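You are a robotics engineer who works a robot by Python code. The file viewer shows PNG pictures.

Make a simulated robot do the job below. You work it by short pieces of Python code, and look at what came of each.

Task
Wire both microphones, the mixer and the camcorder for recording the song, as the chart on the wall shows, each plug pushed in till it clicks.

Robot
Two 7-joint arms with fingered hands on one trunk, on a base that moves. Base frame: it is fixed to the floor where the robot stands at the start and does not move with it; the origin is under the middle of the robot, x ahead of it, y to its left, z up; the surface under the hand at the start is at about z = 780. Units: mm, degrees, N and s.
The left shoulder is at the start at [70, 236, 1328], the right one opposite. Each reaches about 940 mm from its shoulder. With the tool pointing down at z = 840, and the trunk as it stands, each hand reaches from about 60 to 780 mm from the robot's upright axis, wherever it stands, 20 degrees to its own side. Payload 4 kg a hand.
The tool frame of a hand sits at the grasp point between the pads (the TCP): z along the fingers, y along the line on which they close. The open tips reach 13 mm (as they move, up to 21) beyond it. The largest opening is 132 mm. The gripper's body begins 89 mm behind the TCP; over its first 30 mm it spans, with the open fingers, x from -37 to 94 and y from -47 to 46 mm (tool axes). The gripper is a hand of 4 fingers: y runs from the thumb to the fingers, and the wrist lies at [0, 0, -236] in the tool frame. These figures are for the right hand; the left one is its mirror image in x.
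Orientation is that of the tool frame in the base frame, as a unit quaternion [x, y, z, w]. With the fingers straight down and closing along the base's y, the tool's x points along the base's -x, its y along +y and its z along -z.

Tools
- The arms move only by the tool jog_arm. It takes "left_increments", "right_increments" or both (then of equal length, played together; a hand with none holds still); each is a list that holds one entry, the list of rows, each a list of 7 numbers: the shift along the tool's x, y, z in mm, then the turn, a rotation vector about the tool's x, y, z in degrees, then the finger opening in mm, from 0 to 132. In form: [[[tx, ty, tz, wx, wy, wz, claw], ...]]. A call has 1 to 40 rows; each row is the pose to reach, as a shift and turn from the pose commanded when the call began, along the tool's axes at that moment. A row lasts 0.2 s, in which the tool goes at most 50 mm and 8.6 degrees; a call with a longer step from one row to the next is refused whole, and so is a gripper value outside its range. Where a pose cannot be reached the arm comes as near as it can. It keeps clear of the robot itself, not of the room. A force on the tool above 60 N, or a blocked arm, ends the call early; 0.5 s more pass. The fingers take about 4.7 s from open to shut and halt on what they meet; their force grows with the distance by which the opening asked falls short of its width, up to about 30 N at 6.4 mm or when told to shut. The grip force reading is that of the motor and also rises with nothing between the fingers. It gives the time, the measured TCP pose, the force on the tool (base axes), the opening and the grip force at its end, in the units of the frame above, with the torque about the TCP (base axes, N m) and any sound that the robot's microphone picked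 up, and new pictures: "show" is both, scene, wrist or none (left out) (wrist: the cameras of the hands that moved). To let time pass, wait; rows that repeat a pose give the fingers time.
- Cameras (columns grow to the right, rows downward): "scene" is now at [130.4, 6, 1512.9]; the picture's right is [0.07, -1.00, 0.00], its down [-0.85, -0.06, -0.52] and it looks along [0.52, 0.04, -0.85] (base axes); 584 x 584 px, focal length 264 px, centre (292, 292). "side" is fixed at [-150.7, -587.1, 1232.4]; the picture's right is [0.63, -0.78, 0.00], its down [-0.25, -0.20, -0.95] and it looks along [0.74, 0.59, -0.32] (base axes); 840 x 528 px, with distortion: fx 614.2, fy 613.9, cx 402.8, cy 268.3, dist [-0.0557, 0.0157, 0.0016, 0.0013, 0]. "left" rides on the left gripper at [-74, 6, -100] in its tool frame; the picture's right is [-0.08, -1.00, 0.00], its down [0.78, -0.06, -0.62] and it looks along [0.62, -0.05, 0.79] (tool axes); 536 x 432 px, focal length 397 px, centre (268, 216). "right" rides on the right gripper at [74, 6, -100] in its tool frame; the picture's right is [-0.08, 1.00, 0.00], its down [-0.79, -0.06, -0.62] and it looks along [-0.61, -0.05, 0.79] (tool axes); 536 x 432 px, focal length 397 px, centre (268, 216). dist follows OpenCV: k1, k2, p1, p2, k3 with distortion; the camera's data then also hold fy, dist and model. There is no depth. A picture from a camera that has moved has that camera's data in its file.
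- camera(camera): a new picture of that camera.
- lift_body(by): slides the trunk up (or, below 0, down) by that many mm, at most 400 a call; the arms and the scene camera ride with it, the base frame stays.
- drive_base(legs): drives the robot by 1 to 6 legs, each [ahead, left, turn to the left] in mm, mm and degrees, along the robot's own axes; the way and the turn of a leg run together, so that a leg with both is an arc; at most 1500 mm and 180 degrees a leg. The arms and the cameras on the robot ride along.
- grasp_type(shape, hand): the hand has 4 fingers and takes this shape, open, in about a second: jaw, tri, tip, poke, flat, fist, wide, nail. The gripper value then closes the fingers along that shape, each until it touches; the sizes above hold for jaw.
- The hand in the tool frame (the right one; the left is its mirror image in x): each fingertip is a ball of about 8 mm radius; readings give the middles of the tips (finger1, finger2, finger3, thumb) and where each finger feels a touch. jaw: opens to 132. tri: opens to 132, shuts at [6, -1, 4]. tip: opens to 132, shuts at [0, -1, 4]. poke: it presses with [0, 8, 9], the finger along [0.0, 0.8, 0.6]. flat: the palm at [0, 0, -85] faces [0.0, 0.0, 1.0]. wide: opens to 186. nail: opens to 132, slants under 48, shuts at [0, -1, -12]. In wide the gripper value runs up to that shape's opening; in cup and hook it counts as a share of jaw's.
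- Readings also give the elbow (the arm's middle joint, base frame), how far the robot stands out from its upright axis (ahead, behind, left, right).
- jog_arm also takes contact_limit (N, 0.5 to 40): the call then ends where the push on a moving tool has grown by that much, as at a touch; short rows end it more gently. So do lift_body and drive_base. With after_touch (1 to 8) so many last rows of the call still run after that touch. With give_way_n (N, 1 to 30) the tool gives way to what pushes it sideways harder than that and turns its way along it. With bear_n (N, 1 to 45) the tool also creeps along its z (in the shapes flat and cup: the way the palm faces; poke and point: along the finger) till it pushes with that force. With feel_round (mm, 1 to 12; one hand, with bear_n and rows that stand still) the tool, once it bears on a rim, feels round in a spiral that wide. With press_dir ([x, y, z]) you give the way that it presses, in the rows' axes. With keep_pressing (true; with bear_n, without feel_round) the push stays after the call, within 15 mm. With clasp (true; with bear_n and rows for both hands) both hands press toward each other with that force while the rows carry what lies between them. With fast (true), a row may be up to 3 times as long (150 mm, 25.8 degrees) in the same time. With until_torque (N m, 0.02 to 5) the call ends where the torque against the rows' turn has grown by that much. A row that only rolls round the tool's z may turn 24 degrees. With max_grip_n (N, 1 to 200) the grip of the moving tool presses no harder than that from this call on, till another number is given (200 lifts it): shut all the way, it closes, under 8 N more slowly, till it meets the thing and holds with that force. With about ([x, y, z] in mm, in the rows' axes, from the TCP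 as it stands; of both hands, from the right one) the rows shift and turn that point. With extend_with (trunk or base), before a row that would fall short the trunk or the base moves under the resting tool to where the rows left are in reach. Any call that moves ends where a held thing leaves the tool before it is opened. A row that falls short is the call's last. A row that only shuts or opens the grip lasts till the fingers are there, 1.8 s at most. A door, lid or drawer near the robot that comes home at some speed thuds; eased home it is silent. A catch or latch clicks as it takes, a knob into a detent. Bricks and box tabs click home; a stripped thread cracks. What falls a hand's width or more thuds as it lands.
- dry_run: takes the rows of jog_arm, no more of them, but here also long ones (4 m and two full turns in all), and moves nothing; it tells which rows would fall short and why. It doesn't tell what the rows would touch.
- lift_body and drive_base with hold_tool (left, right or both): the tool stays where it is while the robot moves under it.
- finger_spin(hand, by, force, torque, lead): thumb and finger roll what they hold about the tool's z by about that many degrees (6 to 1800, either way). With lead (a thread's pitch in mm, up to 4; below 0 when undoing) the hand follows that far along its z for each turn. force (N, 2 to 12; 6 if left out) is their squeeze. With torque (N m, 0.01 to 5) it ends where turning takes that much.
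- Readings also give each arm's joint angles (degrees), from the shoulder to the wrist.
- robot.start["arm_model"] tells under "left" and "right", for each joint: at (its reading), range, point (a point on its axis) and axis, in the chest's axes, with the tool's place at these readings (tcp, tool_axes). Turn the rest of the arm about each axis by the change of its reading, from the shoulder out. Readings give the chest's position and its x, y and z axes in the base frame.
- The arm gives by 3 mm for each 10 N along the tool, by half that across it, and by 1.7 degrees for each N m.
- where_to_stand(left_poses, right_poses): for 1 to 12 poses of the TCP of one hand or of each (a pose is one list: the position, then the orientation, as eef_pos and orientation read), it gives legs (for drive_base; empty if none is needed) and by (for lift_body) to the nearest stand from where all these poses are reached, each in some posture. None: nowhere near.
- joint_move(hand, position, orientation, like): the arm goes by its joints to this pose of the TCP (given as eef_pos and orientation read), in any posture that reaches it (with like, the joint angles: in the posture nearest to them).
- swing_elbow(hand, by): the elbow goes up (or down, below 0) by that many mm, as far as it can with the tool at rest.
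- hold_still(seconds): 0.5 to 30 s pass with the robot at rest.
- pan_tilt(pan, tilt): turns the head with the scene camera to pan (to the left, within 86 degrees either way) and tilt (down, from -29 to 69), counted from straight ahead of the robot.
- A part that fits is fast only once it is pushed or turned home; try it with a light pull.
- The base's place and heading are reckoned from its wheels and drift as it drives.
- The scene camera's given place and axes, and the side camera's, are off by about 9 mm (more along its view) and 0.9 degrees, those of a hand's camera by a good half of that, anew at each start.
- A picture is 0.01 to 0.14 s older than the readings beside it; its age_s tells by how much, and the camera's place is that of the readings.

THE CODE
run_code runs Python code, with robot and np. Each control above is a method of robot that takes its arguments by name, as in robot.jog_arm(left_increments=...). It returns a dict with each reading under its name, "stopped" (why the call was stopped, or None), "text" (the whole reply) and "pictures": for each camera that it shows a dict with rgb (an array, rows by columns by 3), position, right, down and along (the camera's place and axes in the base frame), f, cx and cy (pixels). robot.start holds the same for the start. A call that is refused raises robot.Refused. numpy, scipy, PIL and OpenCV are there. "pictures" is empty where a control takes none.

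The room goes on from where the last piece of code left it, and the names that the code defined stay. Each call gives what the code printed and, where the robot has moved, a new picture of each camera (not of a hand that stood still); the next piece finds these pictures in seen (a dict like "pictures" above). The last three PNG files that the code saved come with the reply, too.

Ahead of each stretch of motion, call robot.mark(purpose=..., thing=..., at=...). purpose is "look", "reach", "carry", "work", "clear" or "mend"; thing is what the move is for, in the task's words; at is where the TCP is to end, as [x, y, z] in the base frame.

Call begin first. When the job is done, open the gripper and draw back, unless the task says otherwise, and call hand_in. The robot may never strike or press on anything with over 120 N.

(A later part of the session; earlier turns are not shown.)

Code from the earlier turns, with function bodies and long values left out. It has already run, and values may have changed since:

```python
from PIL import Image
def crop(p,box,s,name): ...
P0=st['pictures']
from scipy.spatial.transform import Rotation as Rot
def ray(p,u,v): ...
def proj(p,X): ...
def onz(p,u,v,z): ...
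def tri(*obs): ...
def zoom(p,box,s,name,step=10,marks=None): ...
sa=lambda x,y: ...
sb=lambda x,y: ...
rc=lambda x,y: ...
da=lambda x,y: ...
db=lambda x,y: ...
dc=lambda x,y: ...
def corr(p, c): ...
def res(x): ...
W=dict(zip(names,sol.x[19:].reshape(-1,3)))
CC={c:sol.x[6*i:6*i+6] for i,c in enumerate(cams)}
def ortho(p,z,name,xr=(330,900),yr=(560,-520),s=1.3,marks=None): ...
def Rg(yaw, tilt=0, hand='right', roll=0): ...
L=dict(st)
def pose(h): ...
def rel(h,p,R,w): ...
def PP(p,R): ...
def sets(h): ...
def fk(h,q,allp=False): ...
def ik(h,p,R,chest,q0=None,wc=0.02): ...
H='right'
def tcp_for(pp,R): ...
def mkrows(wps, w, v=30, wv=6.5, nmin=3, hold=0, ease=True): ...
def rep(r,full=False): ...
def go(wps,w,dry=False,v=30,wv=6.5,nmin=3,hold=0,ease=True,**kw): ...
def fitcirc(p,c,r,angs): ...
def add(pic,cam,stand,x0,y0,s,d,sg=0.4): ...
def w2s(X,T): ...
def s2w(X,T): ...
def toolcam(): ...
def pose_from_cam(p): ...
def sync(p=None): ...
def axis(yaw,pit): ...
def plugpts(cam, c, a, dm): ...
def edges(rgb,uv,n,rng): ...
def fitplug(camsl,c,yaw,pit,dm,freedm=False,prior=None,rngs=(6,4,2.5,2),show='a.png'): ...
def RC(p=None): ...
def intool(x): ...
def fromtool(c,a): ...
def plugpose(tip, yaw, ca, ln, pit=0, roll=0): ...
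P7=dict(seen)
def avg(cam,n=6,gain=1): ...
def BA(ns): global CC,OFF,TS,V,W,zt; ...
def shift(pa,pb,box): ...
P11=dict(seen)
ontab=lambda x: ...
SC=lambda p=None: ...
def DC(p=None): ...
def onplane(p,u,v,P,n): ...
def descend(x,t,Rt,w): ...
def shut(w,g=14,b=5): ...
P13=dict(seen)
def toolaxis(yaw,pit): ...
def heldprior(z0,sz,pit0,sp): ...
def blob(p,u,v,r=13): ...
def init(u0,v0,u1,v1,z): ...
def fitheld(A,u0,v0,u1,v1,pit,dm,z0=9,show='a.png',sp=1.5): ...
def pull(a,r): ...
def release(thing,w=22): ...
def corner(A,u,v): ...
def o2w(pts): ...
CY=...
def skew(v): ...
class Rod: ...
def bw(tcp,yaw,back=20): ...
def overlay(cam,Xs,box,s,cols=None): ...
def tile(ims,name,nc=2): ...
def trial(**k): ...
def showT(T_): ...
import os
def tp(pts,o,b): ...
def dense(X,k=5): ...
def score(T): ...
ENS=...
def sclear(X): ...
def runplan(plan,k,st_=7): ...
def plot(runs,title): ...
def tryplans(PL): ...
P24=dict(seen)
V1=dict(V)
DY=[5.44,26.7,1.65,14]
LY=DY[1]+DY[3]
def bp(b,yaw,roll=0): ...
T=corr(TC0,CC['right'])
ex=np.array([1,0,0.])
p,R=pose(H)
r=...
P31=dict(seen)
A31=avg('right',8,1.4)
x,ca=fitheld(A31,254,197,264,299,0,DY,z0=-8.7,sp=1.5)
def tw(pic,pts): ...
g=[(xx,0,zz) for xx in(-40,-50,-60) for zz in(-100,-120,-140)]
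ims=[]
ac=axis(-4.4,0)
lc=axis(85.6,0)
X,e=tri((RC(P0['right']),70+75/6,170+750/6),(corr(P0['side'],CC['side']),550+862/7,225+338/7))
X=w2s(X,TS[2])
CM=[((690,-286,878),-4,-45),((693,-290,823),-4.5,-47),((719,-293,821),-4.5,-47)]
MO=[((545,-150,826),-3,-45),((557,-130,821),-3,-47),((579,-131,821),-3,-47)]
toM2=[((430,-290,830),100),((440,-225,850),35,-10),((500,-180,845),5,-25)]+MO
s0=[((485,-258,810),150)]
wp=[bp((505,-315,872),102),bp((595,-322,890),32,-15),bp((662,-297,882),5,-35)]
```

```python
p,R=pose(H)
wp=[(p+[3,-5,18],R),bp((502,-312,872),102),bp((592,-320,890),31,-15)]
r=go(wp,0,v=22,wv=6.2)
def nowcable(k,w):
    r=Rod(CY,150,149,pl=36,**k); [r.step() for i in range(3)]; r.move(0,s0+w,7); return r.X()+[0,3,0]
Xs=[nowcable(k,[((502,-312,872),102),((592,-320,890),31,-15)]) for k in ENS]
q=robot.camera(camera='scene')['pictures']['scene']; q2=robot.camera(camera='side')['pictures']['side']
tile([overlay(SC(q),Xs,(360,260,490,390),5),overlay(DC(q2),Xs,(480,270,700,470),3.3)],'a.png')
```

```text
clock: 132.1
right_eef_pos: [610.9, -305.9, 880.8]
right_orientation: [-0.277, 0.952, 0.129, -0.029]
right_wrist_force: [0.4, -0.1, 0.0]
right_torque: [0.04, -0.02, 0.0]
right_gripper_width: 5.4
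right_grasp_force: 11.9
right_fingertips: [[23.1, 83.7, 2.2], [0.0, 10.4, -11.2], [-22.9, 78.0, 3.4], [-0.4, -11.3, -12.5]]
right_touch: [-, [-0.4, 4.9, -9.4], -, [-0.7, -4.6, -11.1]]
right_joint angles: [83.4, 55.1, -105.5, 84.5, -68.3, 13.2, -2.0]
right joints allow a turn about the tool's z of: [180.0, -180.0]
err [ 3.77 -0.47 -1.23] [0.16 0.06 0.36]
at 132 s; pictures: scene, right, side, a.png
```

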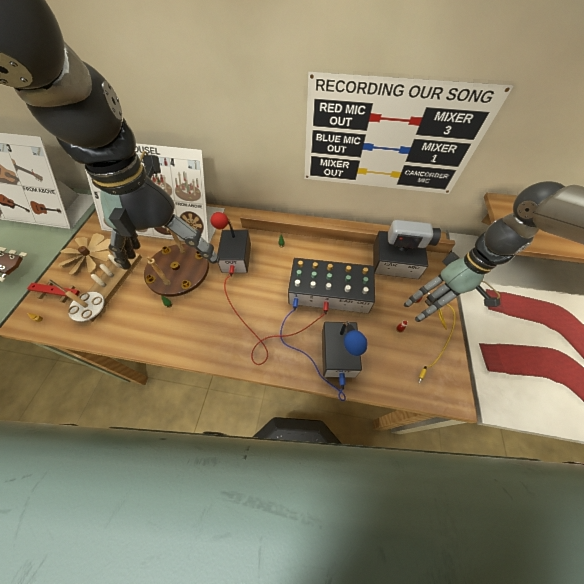

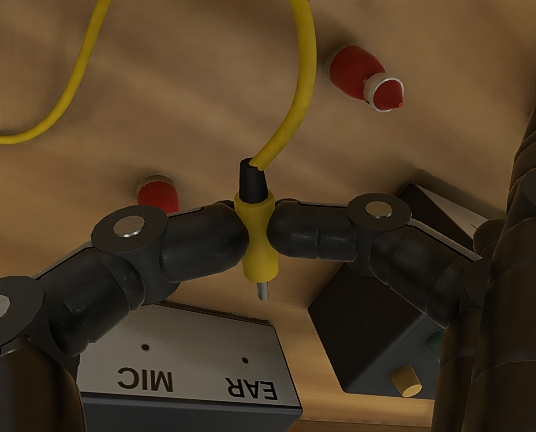

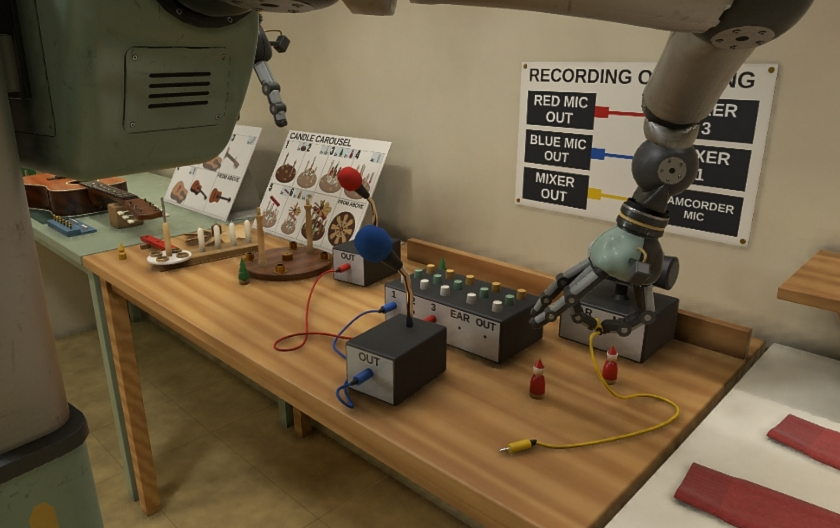

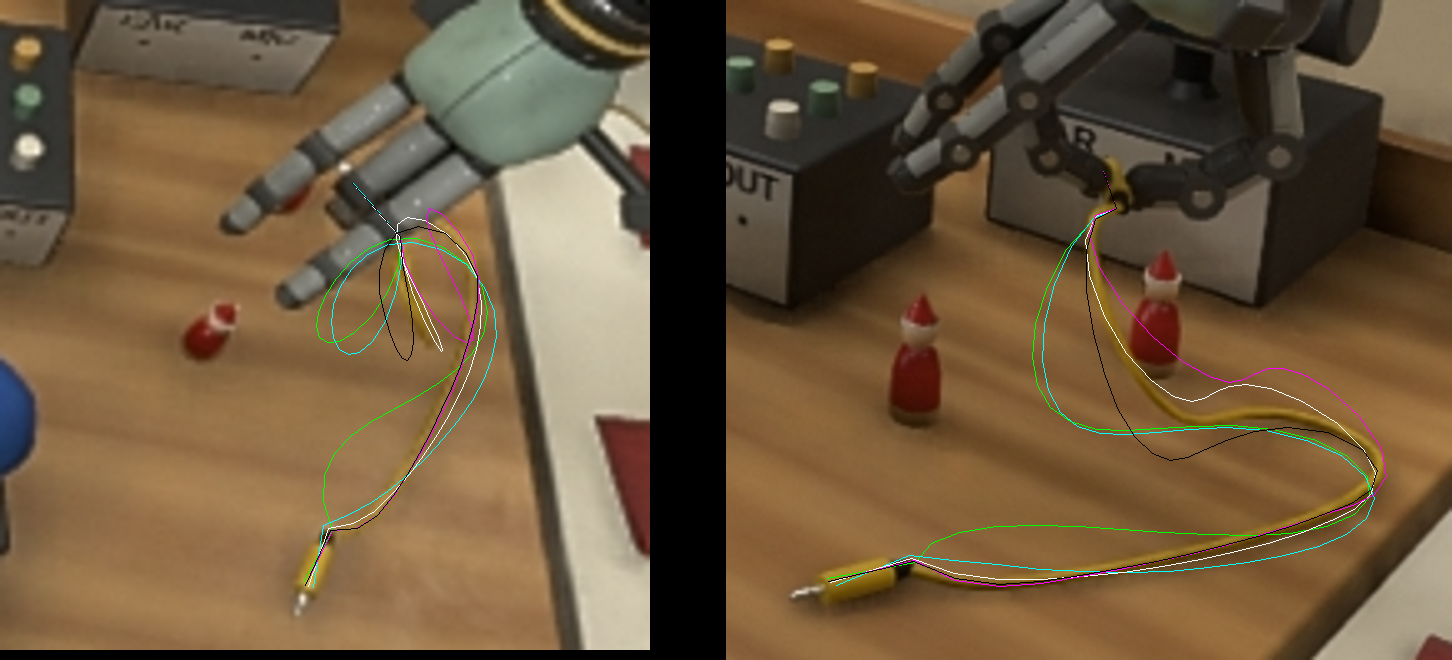

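```python
P32=dict(seen); sync(); A32=avg('right',8,1.8); C=RC(A32)
bm=blob(A32,145.5,347.5,8); be=blob(A32,245,360.5,7); print(bm,be)
hm=onz(C,*bm[:2],821.15); he=onz(C,*be[:2],821.15); print(hm,he,np.linalg.norm(hm-he),V['cMIC'],V['cEAR'],onplane(C,*bm[:2],V['cMIC'],ac))
print('S2 foot',onz(C,157,192,783),V['S2'])
print('thumb',onplane(T,128,226.5,[12.5,0,0],ex),onplane(T,-3,304,[13,0,0],ex))
p,R=pose(H); D=DC(q2)
for u,v in((1203,200),(1279,158)):
    X=onplane(D,480+(u-726)/3.3,270+v/3.3,p+R.apply([12.5,0,0]),R.apply(ex)); print(R.inv().apply(X-p))
x=fitplug([C],*fromtool(*ca),DY,False,prior=heldprior(-8.5,1,0.5,1),rngs=(2,1.5),show=None); ca2=intool(x)
```

```text
settled [ 610.55 -306.97  883.12] vs [610.9, -305.9, 880.8] [-0.08  0.   -0.08]
(np.float64(145.43372629459984), np.float64(347.3693781984861), np.float64(7.64719409922779)) (np.float64(245.13249720727063), np.float64(360.4555275679611), np.float64(6.054295441396297))
[ 757.75 -292.45  821.15] [ 763.22 -221.94  821.15] 70.72051890741415 [ 756.6  -292.31  821.12] [ 761.78 -222.58  821.13] [ 756.56 -292.85  822.08]
S2 foot [ 673.69 -311.8   783.  ] [ 675.29 -309.35  836.81]
thumb [ 12.5  -29.54 -21.54] [ 13.   -49.1  -44.47]
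[ 12.5  -30.52 -17.01]
[ 12.5  -51.7  -43.15]
fit [ 603.75 -313.58  891.42   31.1    -0.03    5.44   26.7     1.65   14.  ] median res px 0.07866497017684554
tool: rear [ 9.14  0.31 -8.67] at x=0 [ 0.    0.1  -8.57] t 9.14 yaw -1.34 pitch 0.59 tip [-31.55  -0.64  -8.25]
at 132 s; pictures: none, as the robot has not moved
```

```python
ca=ca2; yc=-4.4; h=np.array([756.2,-292.9,822.3])
wp=[plugpose(h-ac*42+lc*(-3)+[0,0,62],4,ca,LY,roll=-35),plugpose(h-ac*13+lc*3+[0,0,54],yc,ca,LY,roll=-45),plugpose(h-ac*9+lc*2+[0,0,30],yc,ca,LY,roll=-47),plugpose(h-ac*8,yc,ca,LY,roll=-47)]
# clearance of the hand's parts from the far figure along the path
parts=[((0,-12,-12.5),10),((0,-30,-20),11),((12,-30,-20),11),((0,-50,-44),13),((12,-50,-44),12),((0,-30,-85),14),((25,-35,-95),14),((78,6,-100),22),((20,0,-8.5),4),((0,11,-11),8)]
p0,R0=pose(H); mn=[]
for row in mkrows(wp,0,v=5,wv=2):
    Pw=p0+R0.apply(row[:3]); Rw=R0*Rot.from_rotvec(row[3:6],degrees=True)
    mn.append(min(np.linalg.norm(X-[674.5,-310.5,np.clip(X[2],780,829)])-10-rr for X,rr in[(Pw+Rw.apply(a),rr) for a,rr in parts]))
print(np.round(mn))
assert min(mn)>8
r=go(wp,0,v=13,wv=4.5)
```

```text
[63. 62. 62. 61. 60. 58. 56. 54. 52. 50. 48. 45. 43. 41. 39. 37. 35. 34. 32. 31. 29. 27. 26. 24. 23. 23. 22. 20. 18. 15. 12. 10.  8.  8.  8.  8.  8.  8.  8.
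  9.  9.  9.  9.]
Traceback (most recent call last):
  File "code78", line 11, in <module>
    assert min(mn)>8
           ^^^^^^^^^
AssertionError
at 132 s; pictures: none, as the robot has not moved
```

```python
r=go(wp,0,v=13,wv=4.5)
```

```text
clock: 136.8
right_eef_pos: [716.0, -283.1, 815.3]
right_orientation: [0.028, 0.916, 0.399, 0.027]
right_wrist_force: [-1.0, -0.4, -0.4]
right_torque: [0.02, -0.02, 0.0]
right_gripper_width: 5.4
right_grasp_force: 12.3
right_fingertips: [[23.1, 83.7, 2.2], [0.0, 10.4, -11.2], [-22.9, 78.0, 3.4], [-0.4, -11.3, -12.5]]
right_touch: [-, [-0.2, 4.9, -10.2], -, [0.2, -5.0, -11.4]]
right_joint angles: [64.9, 35.5, -102.9, 29.3, -48.8, 59.1, 9.9]
right joints allow a turn about the tool's z of: [170.0, -250.0]
err [-1.33  0.59 -1.08] [ 0.12 -0.19 -0.26]
at 137 s; pictures: scene, right, side
```

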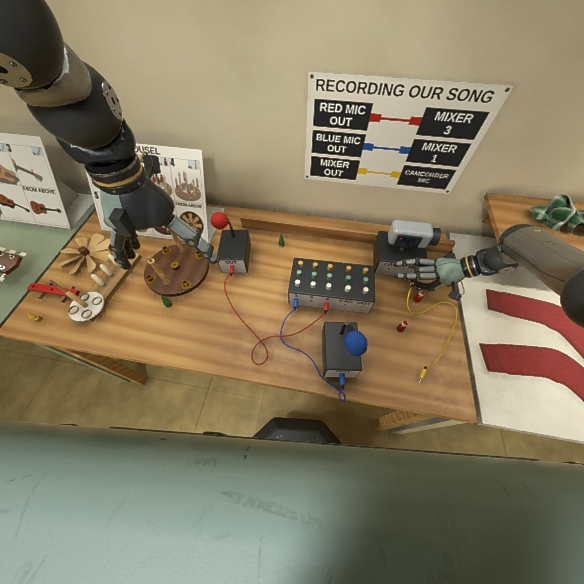

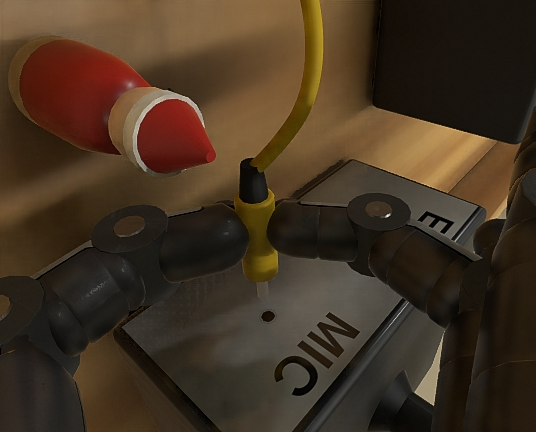

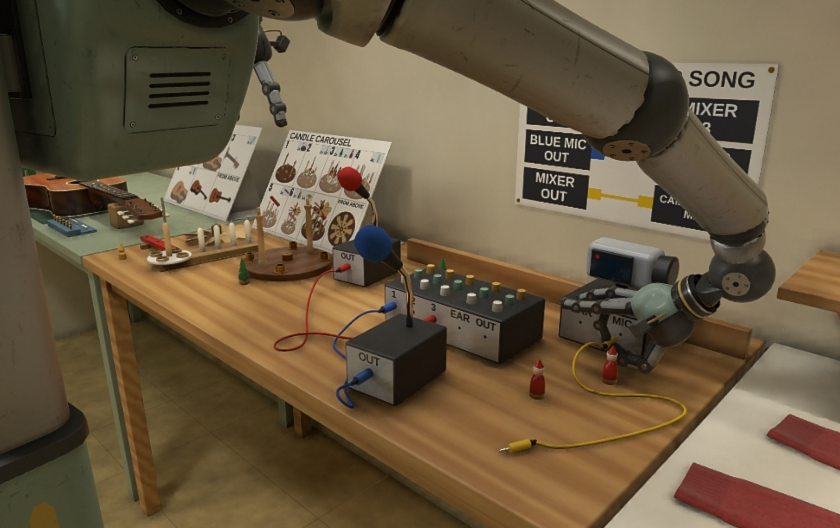

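```python
P33=dict(seen); sync(); A33=avg('right',10,1.8); C=RC(A33); A=A33
print('shelf corner',tri((SC(P24['scene']),499,248),(DC(P24['side']),778,286)), 'wrist',pose(H)[0]+pose(H)[1].apply([0,0,-236]))
x=fitplug([C],*fromtool(*ca),DY,False,prior=heldprior(-8.6,.7,0.5,.7),rngs=(2,1.5),show=None); ca=intool(x)
bm=blob(A,268.5,316.5,10); print(bm)
p,R=pose(H); tip=p+R.apply(ca[0]+ca[1]*LY)
for h_ in(onz(C,*bm[:2],821.15),onplane(C,*bm[:2],V['cMIC'],ac),onplane(C,*bm[:2],V['cMIC'],lc)): print(h_,R.inv().apply(h_-tip))
zoom(A,(100,145,500,432),3.4,'a.png')
zoom(avg('side',8,1.5),(570,305,660,385),12,'b.png',marks=proj(DC(),np.array([tip,V['cMIC'],x[:3],x[:3]-10*axis(*x[3:5])])))
zoom(A,(235,270,300,335),14,'c.png',marks=proj(C,np.array([tip])))
```

```text
settled [ 716.68 -284.05  815.14] vs [716.0, -283.1, 815.3] [-0.18 -0.04 -0.05]
shelf corner (array([ 765.61, -490.  ,  943.56]), [3.0, 3.0]) wrist [ 699.48 -455.73  976.16]
fit [ 706.73 -289.48  821.11   -4.89    0.11    5.44   26.7     1.65   14.  ] median res px 0.09285173743895736
tool: rear [ 9.36  0.36 -8.75] at x=0 [ 0.    0.1  -8.66] t 9.36 yaw -1.54 pitch 0.53 tip [-31.33  -0.74  -8.37]
(np.float64(268.1030315685594), np.float64(316.4136023156485), np.float64(13.246769891328615))
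[ 758.35 -292.23  821.15] [-10.98   0.79   1.35]
[ 756.55 -293.    822.12] [-9.27  0.92  0.  ]
[ 757.92 -292.41  821.38] [-10.57   0.82   1.03]
at 137 s; pictures: a.png, b.png, c.png
```

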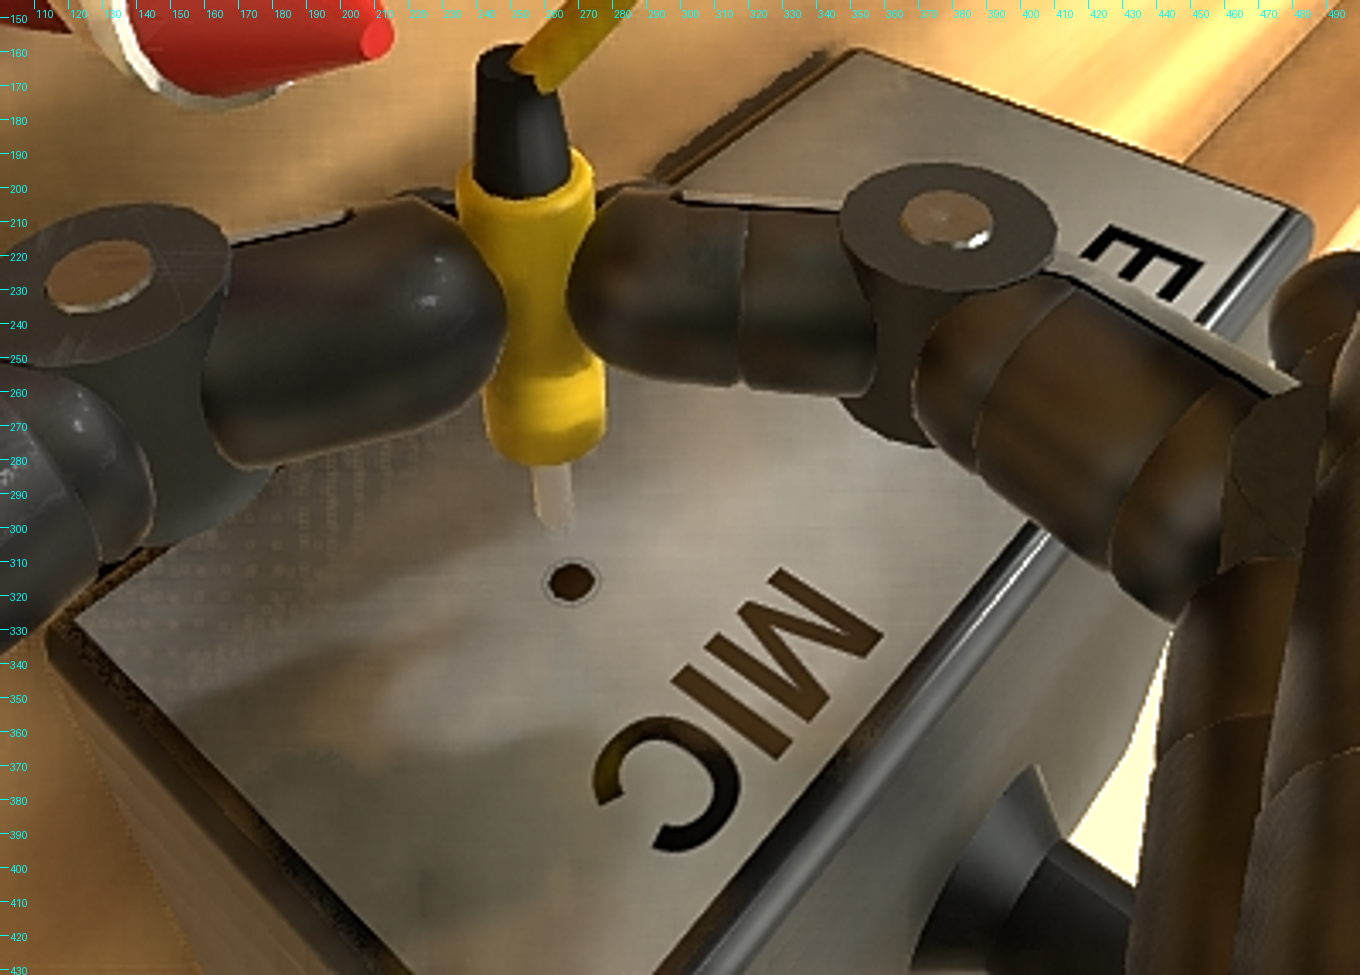

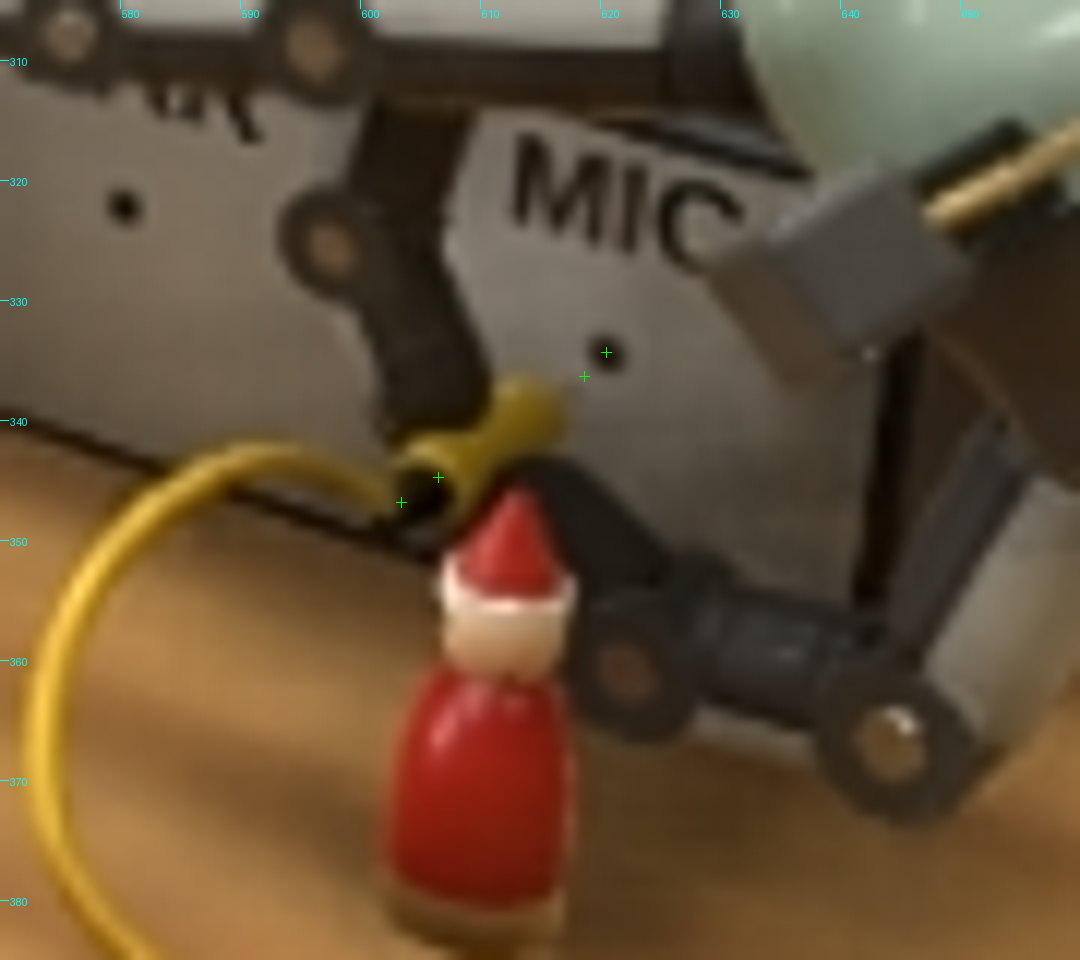

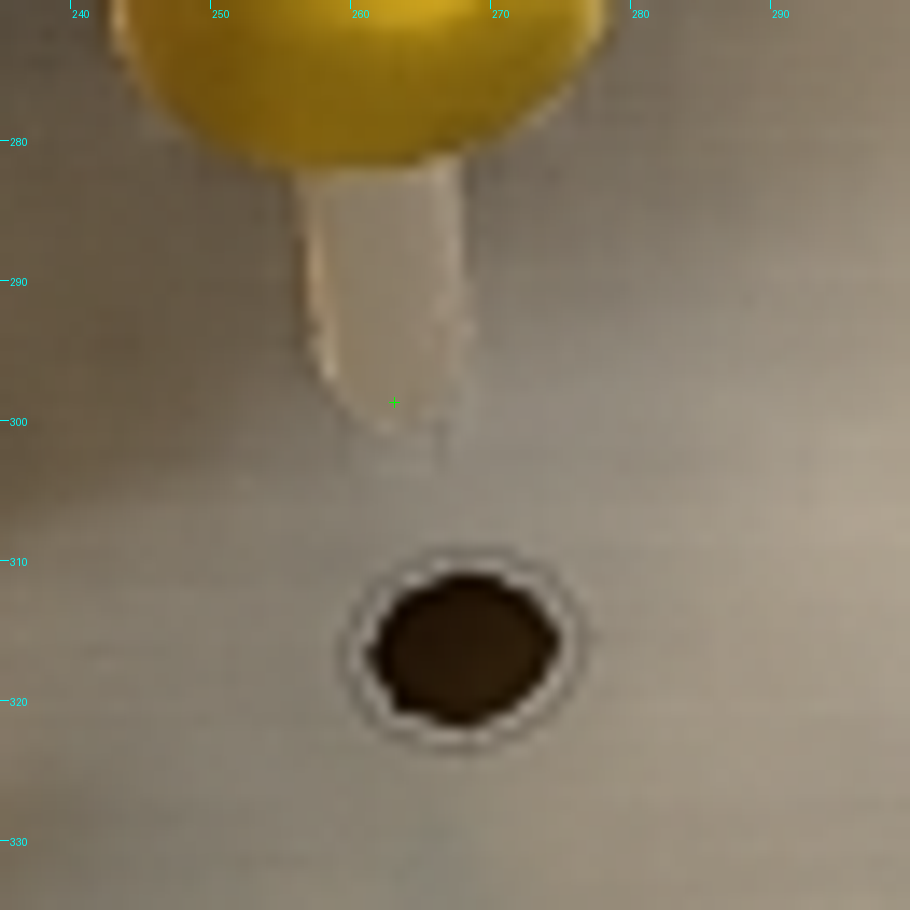

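```python
def panel(C,pts,P,n):
    l=np.array([-n[1],n[0],0]); X=np.array([onplane(C,u,v,P,n) for u,v in pts]); return np.c_[(X-X[0])@l,X[:,2]-X[0,2]]
a33=panel(C,[bm[:2],(100+860/3.4,145+51/3.4),(100+1287/3.4,145+209/3.4),(100+75/3.4,145+624/3.4),(100+1030/3.4,145+521/3.4),(100+655/3.4,145+972/3.4),(100+412/3.4,145+972/3.4)],V['cMIC'],ac); print(a33)
C0=RC(P0['right']); n0=axis(-4.4-TS[2][2],0)
a0=panel(C0,[(70+408/6,170+188.5/6),(70+744.5/6,170+192/6),(70+932/6,170+101/6),(70+906/6,170+288/6),(70+286/6,170+95/6),(70+190/6,170+280/6)],W['cMIC'],n0); print(a0*70/a0[1,0],a0[1,0])
zoom(A32,(70,295,310,420),5.5,'a.png')
zoom(P24['scene'],(470,185,560,275),9,'b.png'); zoom(seen['side'],(690,220,840,330),7,'c.png')
```

```text
[[  0.     0.  ]
 [104.88 -35.35]
 [105.13  30.59]
 [-36.48 -34.63]
 [ 36.75  30.76]
 [-23.12  30.7 ]
 [-36.07  16.2 ]]
[[  0.     0.  ]
 [ 70.    -0.03]
 [106.01 -35.05]
 [106.69  31.89]
 [-35.78 -34.65]
 [-34.74  31.72]] 70.1109528810253
at 137 s; pictures: a.png, b.png, c.png
```

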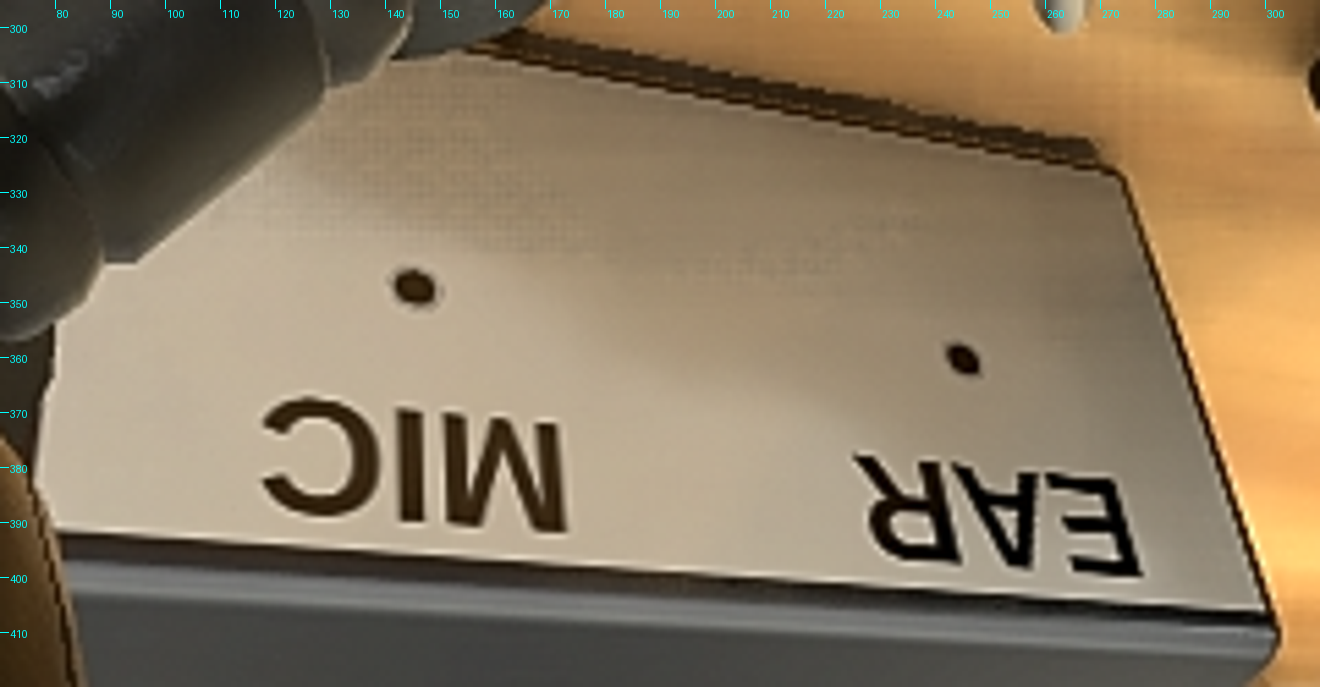

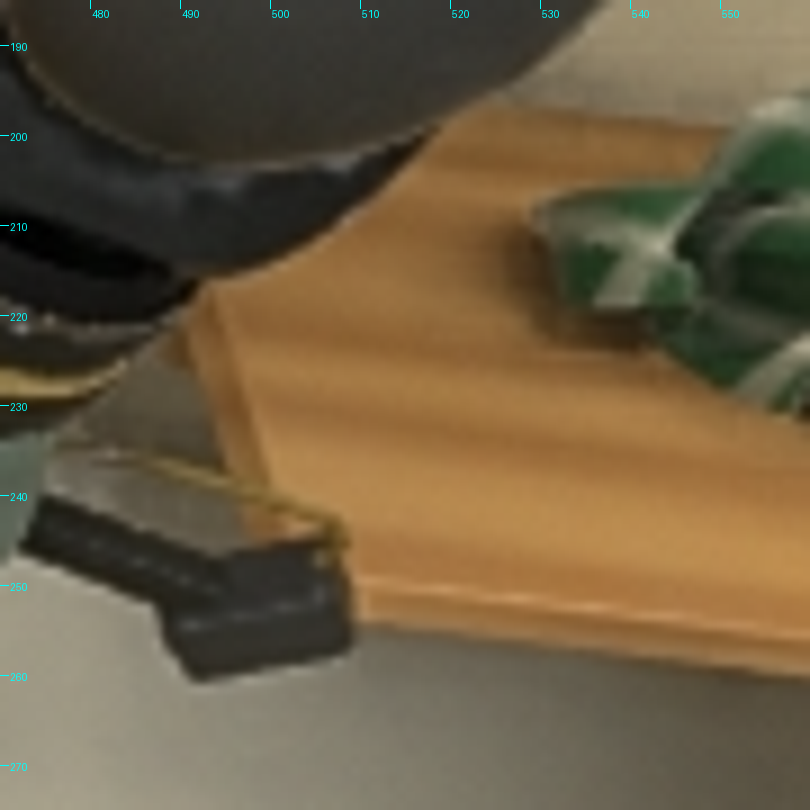

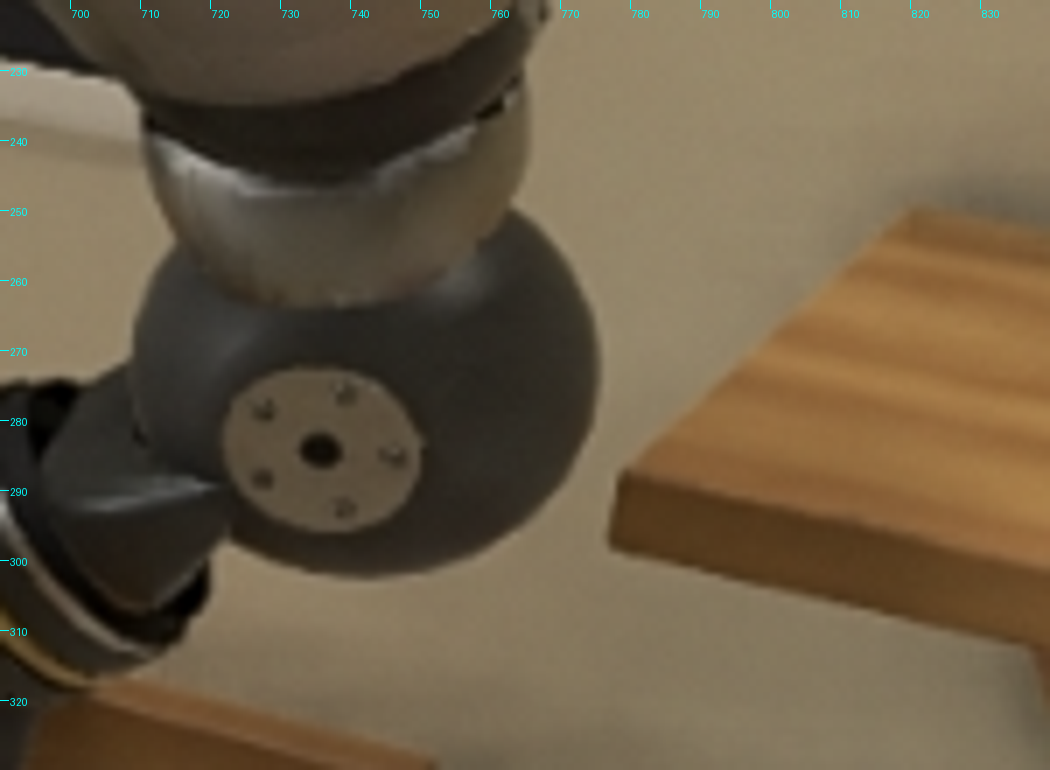

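```python
f=lambda u,v:(70+u/5.5,295+v/5.5)
a32=panel(RC(A32),[(145.43,347.37),(245.13,360.46),f(1119,176),f(1266,611),f(60,531),f(600,565),f(480,55),f(800,117),f(37,440)],V['cMIC'],ac); print(a32*70/a32[1,0],a32[1,0])
a32=a32*70/a32[1,0]
s1=((a32[2,0]+a32[3,0])/2-a32[8,0])/((a33[1,0]+a33[2,0])/2-(a33[3,0]+a33[6,0])/2); s2=(a32[3:6,1].mean()-a32[[2,6,7],1].mean())/(a33[[2,4,5],1].mean()-a33[[1,3],1].mean())
h0=onplane(C,*bm[:2],V['cMIC'],ac)
for s in(s1,s2): h=C['position']+(h0-C['position'])*s; print(s,h,R.inv().apply(h-tip),R.inv().apply(h-tip-ac*((h-tip)@ac)))
```

```text
[[  0.     0.  ]
 [ 70.     0.03]
 [105.56 -35.2 ]
 [105.66  30.63]
 [-33.4   30.9 ]
 [ 18.65  30.6 ]
 [  9.02 -35.29]
 [ 53.34 -35.  ]
 [-36.27  22.09]] 70.26552357386775
1.004350750236315 [ 757.05 -292.78  821.85] [-9.75  0.89  0.38] [-0.02  1.11  0.22]
1.0031702695302698 [ 756.92 -292.84  821.92] [-9.62  0.9   0.28] [-0.02  1.11  0.12]
at 137 s; pictures: none, as the robot has not moved
```

```python
off=R.apply([0,1.1,0.35]); gap=9.7
robot.mark(purpose='work',thing='push the yellow plug into the camcorder MIC',at=list(map(float,p+off+ac*(gap+14))))
r=go([(p+off+ac*4,R),(p+off+ac*(gap+4),R)],0,v=1.6,ease=False,contact_limit=2.5)
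zoom(avg('right',8,1.9),(225,255,305,325),12,'a.png')
```

```text
clock: 139.4
right_eef_pos: [729.2, -282.3, 816.7]
right_orientation: [0.027, 0.916, 0.399, 0.028]
right_wrist_force: [-0.5, -0.1, -0.9]
right_torque: [-0.01, 0.0, -0.05]
right_gripper_width: 5.4
right_grasp_force: 11.9
right_fingertips: [[23.1, 83.7, 2.2], [0.0, 10.4, -11.2], [-22.9, 78.0, 3.4], [-0.4, -11.3, -12.5]]
right_touch: [-, [0.0, 5.3, -10.3], -, [0.1, -5.0, -11.3]]
right_joint angles: [65.5, 31.6, -108.7, 23.2, -43.9, 64.9, 14.2]
right joints allow a turn about the tool's z of: [160.0, -260.0]
stopped in row 9 (right hand): the force on the tool changed by as much as was asked; the commanded pose now lies on the row's line, as far along as the tool got
err [-1.2   1.79  0.99] [ 0.17 -0.12  0.11]
at 139 s; pictures: scene, right, side, a.png
```

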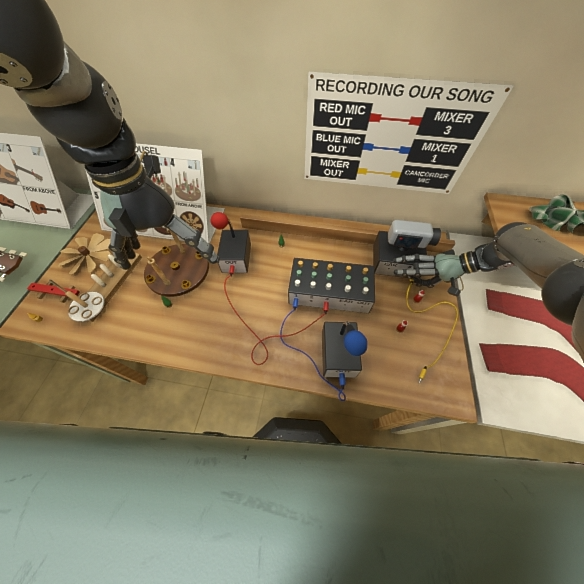

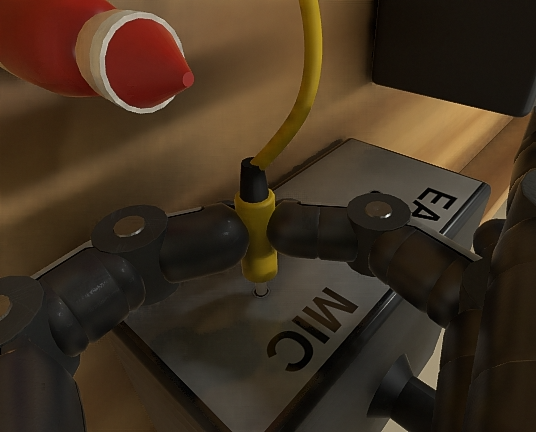

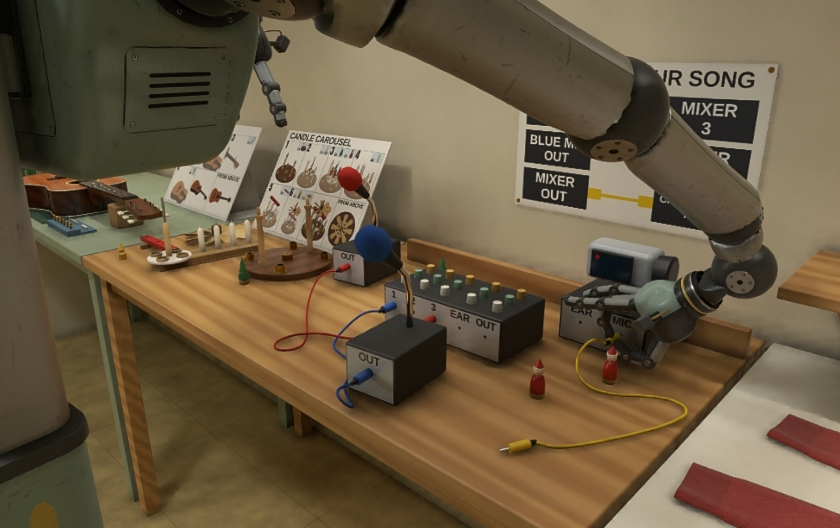

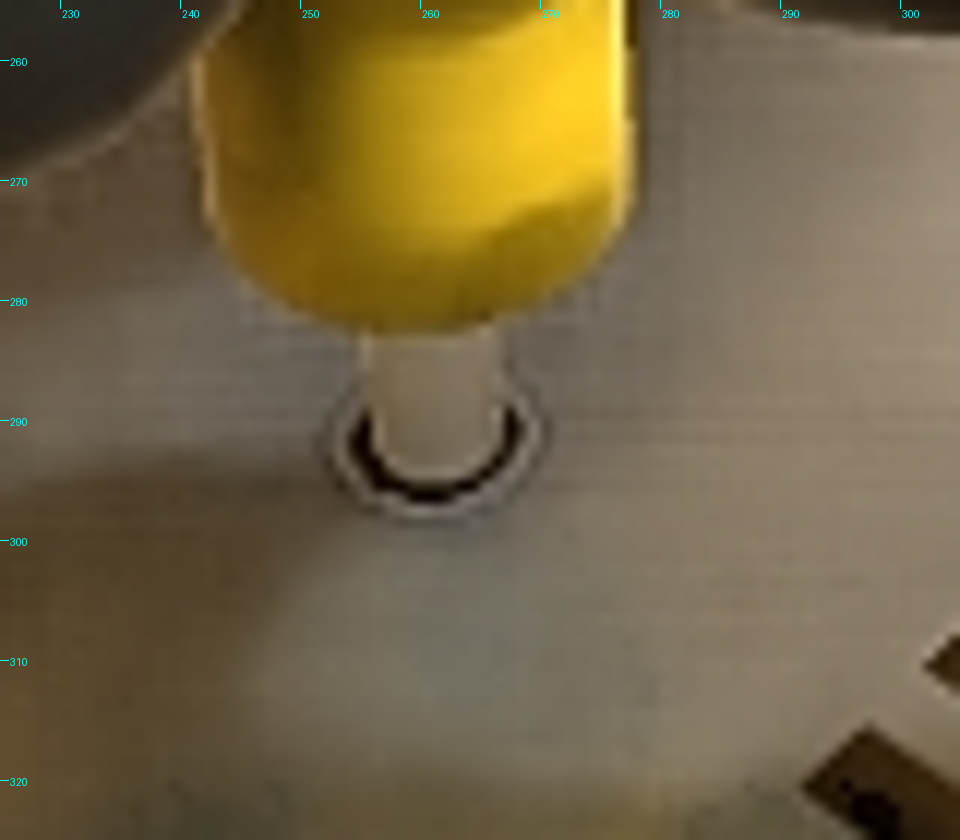

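```python
sync(); p,R=pose(H)
t=robot.dry_run(right_increments=[mkrows([(p+ac*18,R)],0,v=2,ease=False)])['text']; print(t)
if t.startswith('every row'):
    r=go([(p+ac*15,R)],0,v=1.7,ease=False,contact_limit=16,max_grip_n=17)
```

```text
settled [ 728.49 -284.19  817.47] vs [729.2, -282.3, 816.7] [ 0.01  0.17 -0.08]
every row is in reach
right fingertips at the last pose, as now bent (base frame): [[727.0, -223.0, 875.0], [746.0, -285.0, 830.0], [772.0, -230.0, 871.0], [746.0, -301.0, 816.0]]
clock: 141.5
right_eef_pos: [740.4, -283.9, 814.9]
right_orientation: [0.03, 0.916, 0.399, 0.026]
right_wrist_force: [-14.8, 0.8, 4.2]
right_torque: [-0.02, -0.08, -0.08]
right_gripper_width: 5.0
right_grasp_force: 17.2
right_fingertips: [[23.1, 83.7, 2.2], [-0.3, 9.8, -12.0], [-23.1, 76.5, 4.6], [0.0, -10.9, -13.9]]
right_touch: [-, [0.2, 4.7, -9.9], -, [-0.2, -5.6, -10.3]]
right_joint angles: [64.6, 28.0, -116.0, 16.8, -31.5, 71.8, 25.6]
right joints allow a turn about the tool's z of: [140.0, -250.0]
heard: snap
err [-3.04  1.44 -2.57] [ 0.01  0.18 -0.14]
at 142 s; pictures: scene, right, side
```

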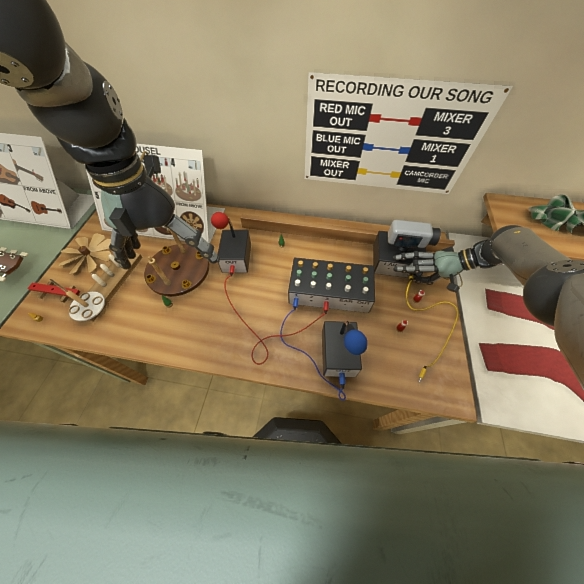

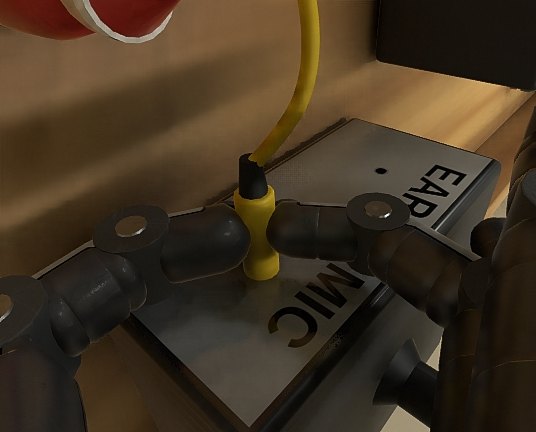

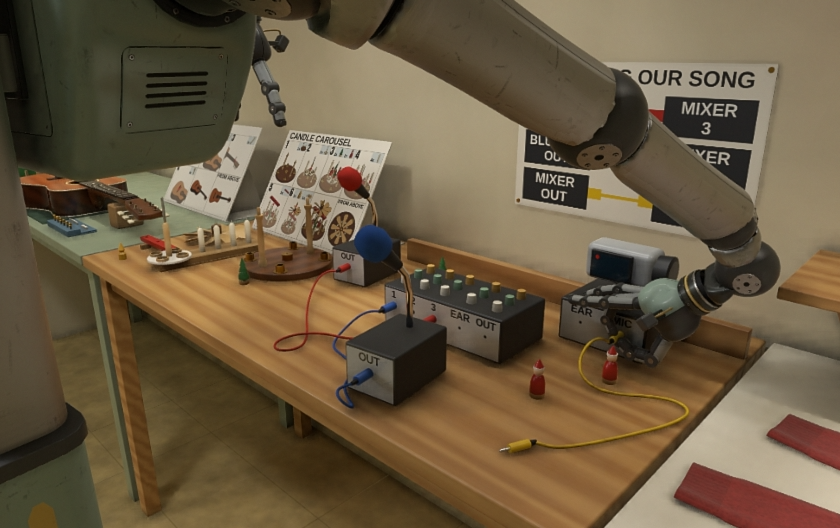

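```python
P34=dict(seen); sync(); p,R=pose(H)
r=go([(p-ac*6.8,R)],0,v=2,ease=False,hold=2)
f=np.array(r['right_mean force'])@ac
if f<1.2:
    p,R=pose(H); r=go([(p-ac*(2.6-f)/2.4,R)],0,v=2,nmin=1,ease=False,hold=2)
zoom(avg('right',6,1.9),(190,140,350,320),5,'a.png')
```

```text
settled [ 740.51 -284.56  815.89] vs [740.4, -283.9, 814.9] [-0.08 -0.18 -0.06]
clock: 142.8
right_eef_pos: [739.7, -284.3, 815.3]
right_orientation: [0.028, 0.916, 0.398, 0.026]
right_wrist_force: [1.4, -1.9, 1.2]
right_mean force: [0.35, -1.81, 0.59]
right_torque: [-0.01, 0.03, 0.07]
right_gripper_width: 5.0
right_grasp_force: 17.3
right_fingertips: [[23.1, 83.7, 2.2], [-0.2, 9.5, -10.8], [-23.1, 76.5, 4.6], [0.0, -10.9, -13.9]]
right_touch: [-, [0.2, 5.3, -10.4], -, [-0.9, -4.9, -11.0]]
right_joint angles: [65.4, 29.9, -113.4, 20.3, -36.3, 68.8, 21.1]
right joints allow a turn about the tool's z of: [150.0, -260.0]
err [ 5.97 -0.26 -0.59] [-0.03  0.1   0.26]
clock: 143.5
right_eef_pos: [739.3, -284.2, 815.2]
right_orientation: [0.029, 0.917, 0.398, 0.026]
right_wrist_force: [6.1, -2.1, 0.6]
right_mean force: [5.06, -2.12, 1.02]
right_torque: [-0.02, 0.04, 0.06]
right_gripper_width: 5.0
right_grasp_force: 17.0
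right_fingertips: [[23.1, 83.7, 2.2], [-0.2, 9.5, -10.8], [-23.1, 76.5, 4.6], [0.0, -10.9, -13.9]]
right_touch: [-, [-0.2, 5.4, -10.7], -, [-0.2, -4.9, -10.4]]
right_joint angles: [65.5, 30.2, -113.0, 20.9, -37.0, 68.2, 20.5]
right joints allow a turn about the tool's z of: [150.0, -260.0]
err [ 0.48  0.03 -0.1 ] [-0.04  0.05 -0.1 ]
at 144 s; pictures: scene, side, a.png
```

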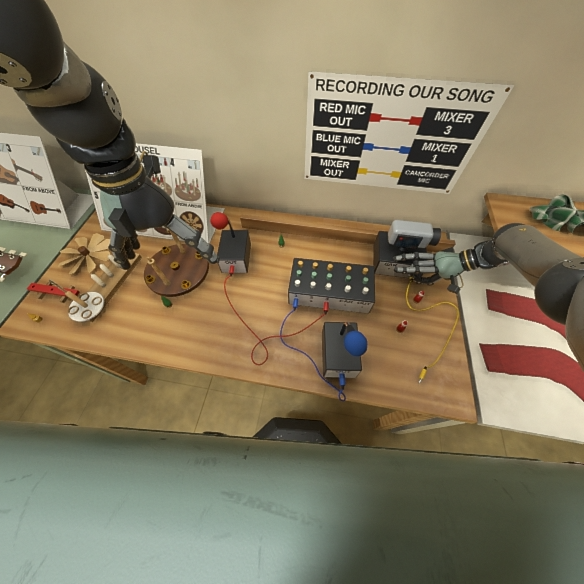

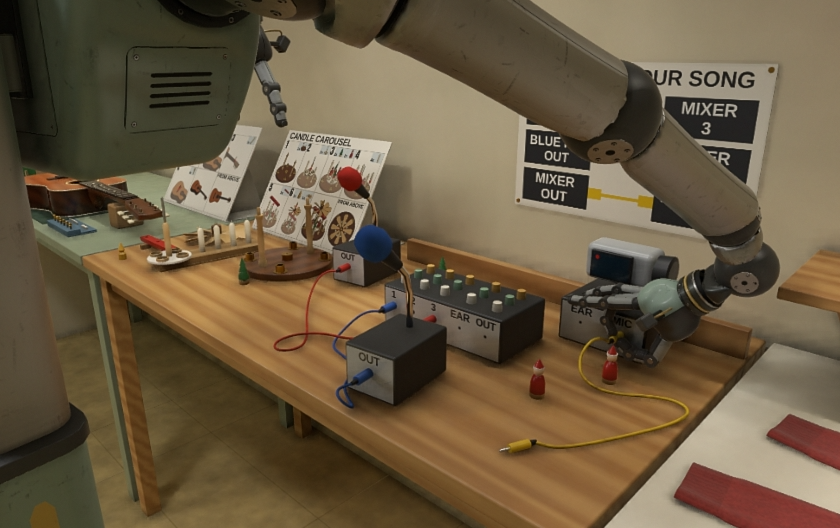

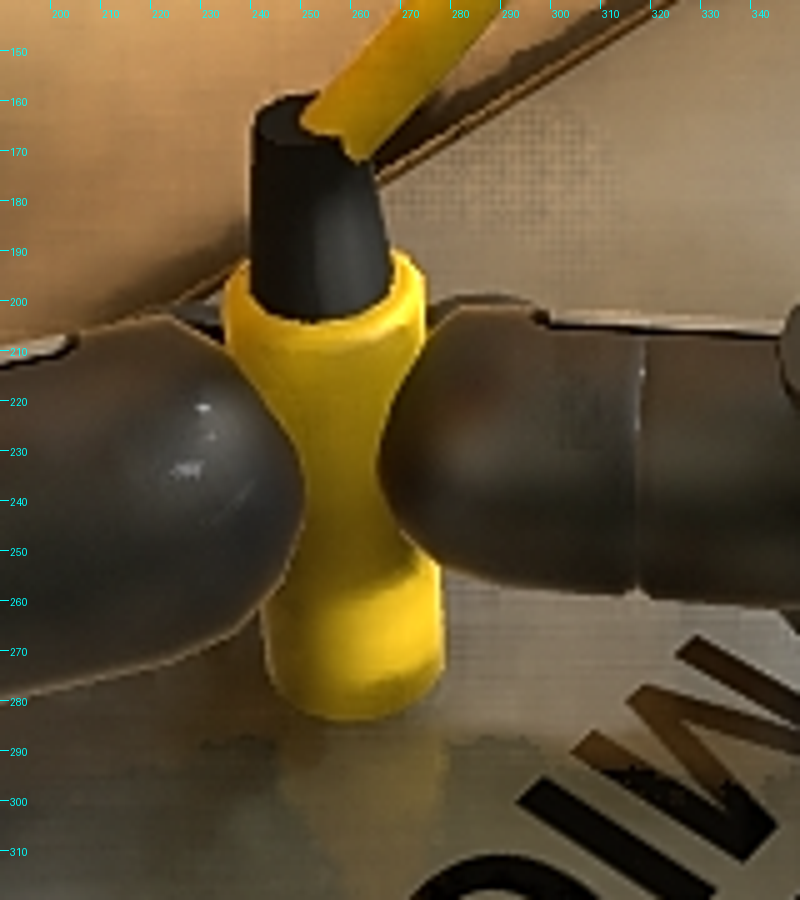

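```python
release('yellow plug in the camcorder MIC',21)
p,R=pose(H); w=L['right_gripper_width']
q=robot.camera(camera='side')['pictures']['side']; print(shift(P0['side'],q,(495,436,545,458)))
cB=np.array([454.5,-296.2,785.7]); yB=150.3
PIN=np.array([0,0.2,-8.7]); Ry=Rg(yB,0,roll=-1); pg=cB+axis(yB,0)*8.5
p1=p+R.apply([0,0,-17])-ac*3
wp=[(p1,R),(p1-ac*14+[0,0,58],R),([620,-325,890],Rg(35,0,roll=-18)),([500,-315,860],Rg(110,0,roll=-3)),(tcp_for(pg+[0,0,20],Ry),Ry)]
robot.mark(purpose='reach',thing='yellow cable, second plug',at=list(map(float,tcp_for(pg,Ry))))
go(wp,21,dry=True,v=20,wv=6.7)
r=go(wp,21,v=20,wv=6.7)
```

```text
22.1 None None None
[ 0.16 -0.11]
36 every row is in reach
right fingertips at the last pose, as now bent (base frame): [[417.0, -392.0, 810.0], [437.0, -309.0, 809.0], [376.0, -371.0, 812.0], [456.0, -275.0, 810.0]]
clock: 153.4
right_eef_pos: [447.0, -292.2, 797.7]
right_orientation: [0.967, -0.255, -0.003, 0.011]
right_wrist_force: [0.4, -0.2, 0.6]
right_torque: [0.02, 0.0, -0.03]
right_gripper_width: 21.8
right_grasp_force: 0.1
right_fingertips: [[23.2, 100.0, -10.7], [0.1, 19.1, -11.3], [-22.8, 103.6, -12.1], [0.8, -20.3, -12.5]]
right_joint angles: [79.2, 63.0, -122.7, 117.8, -54.2, -23.2, -100.6]
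right joints allow a turn about the tool's z of: [270.0, -70.0]
err [-0.14 -0.25  0.7 ] [-0.26  0.16  0.15]
at 153 s; pictures: scene, right, side
```

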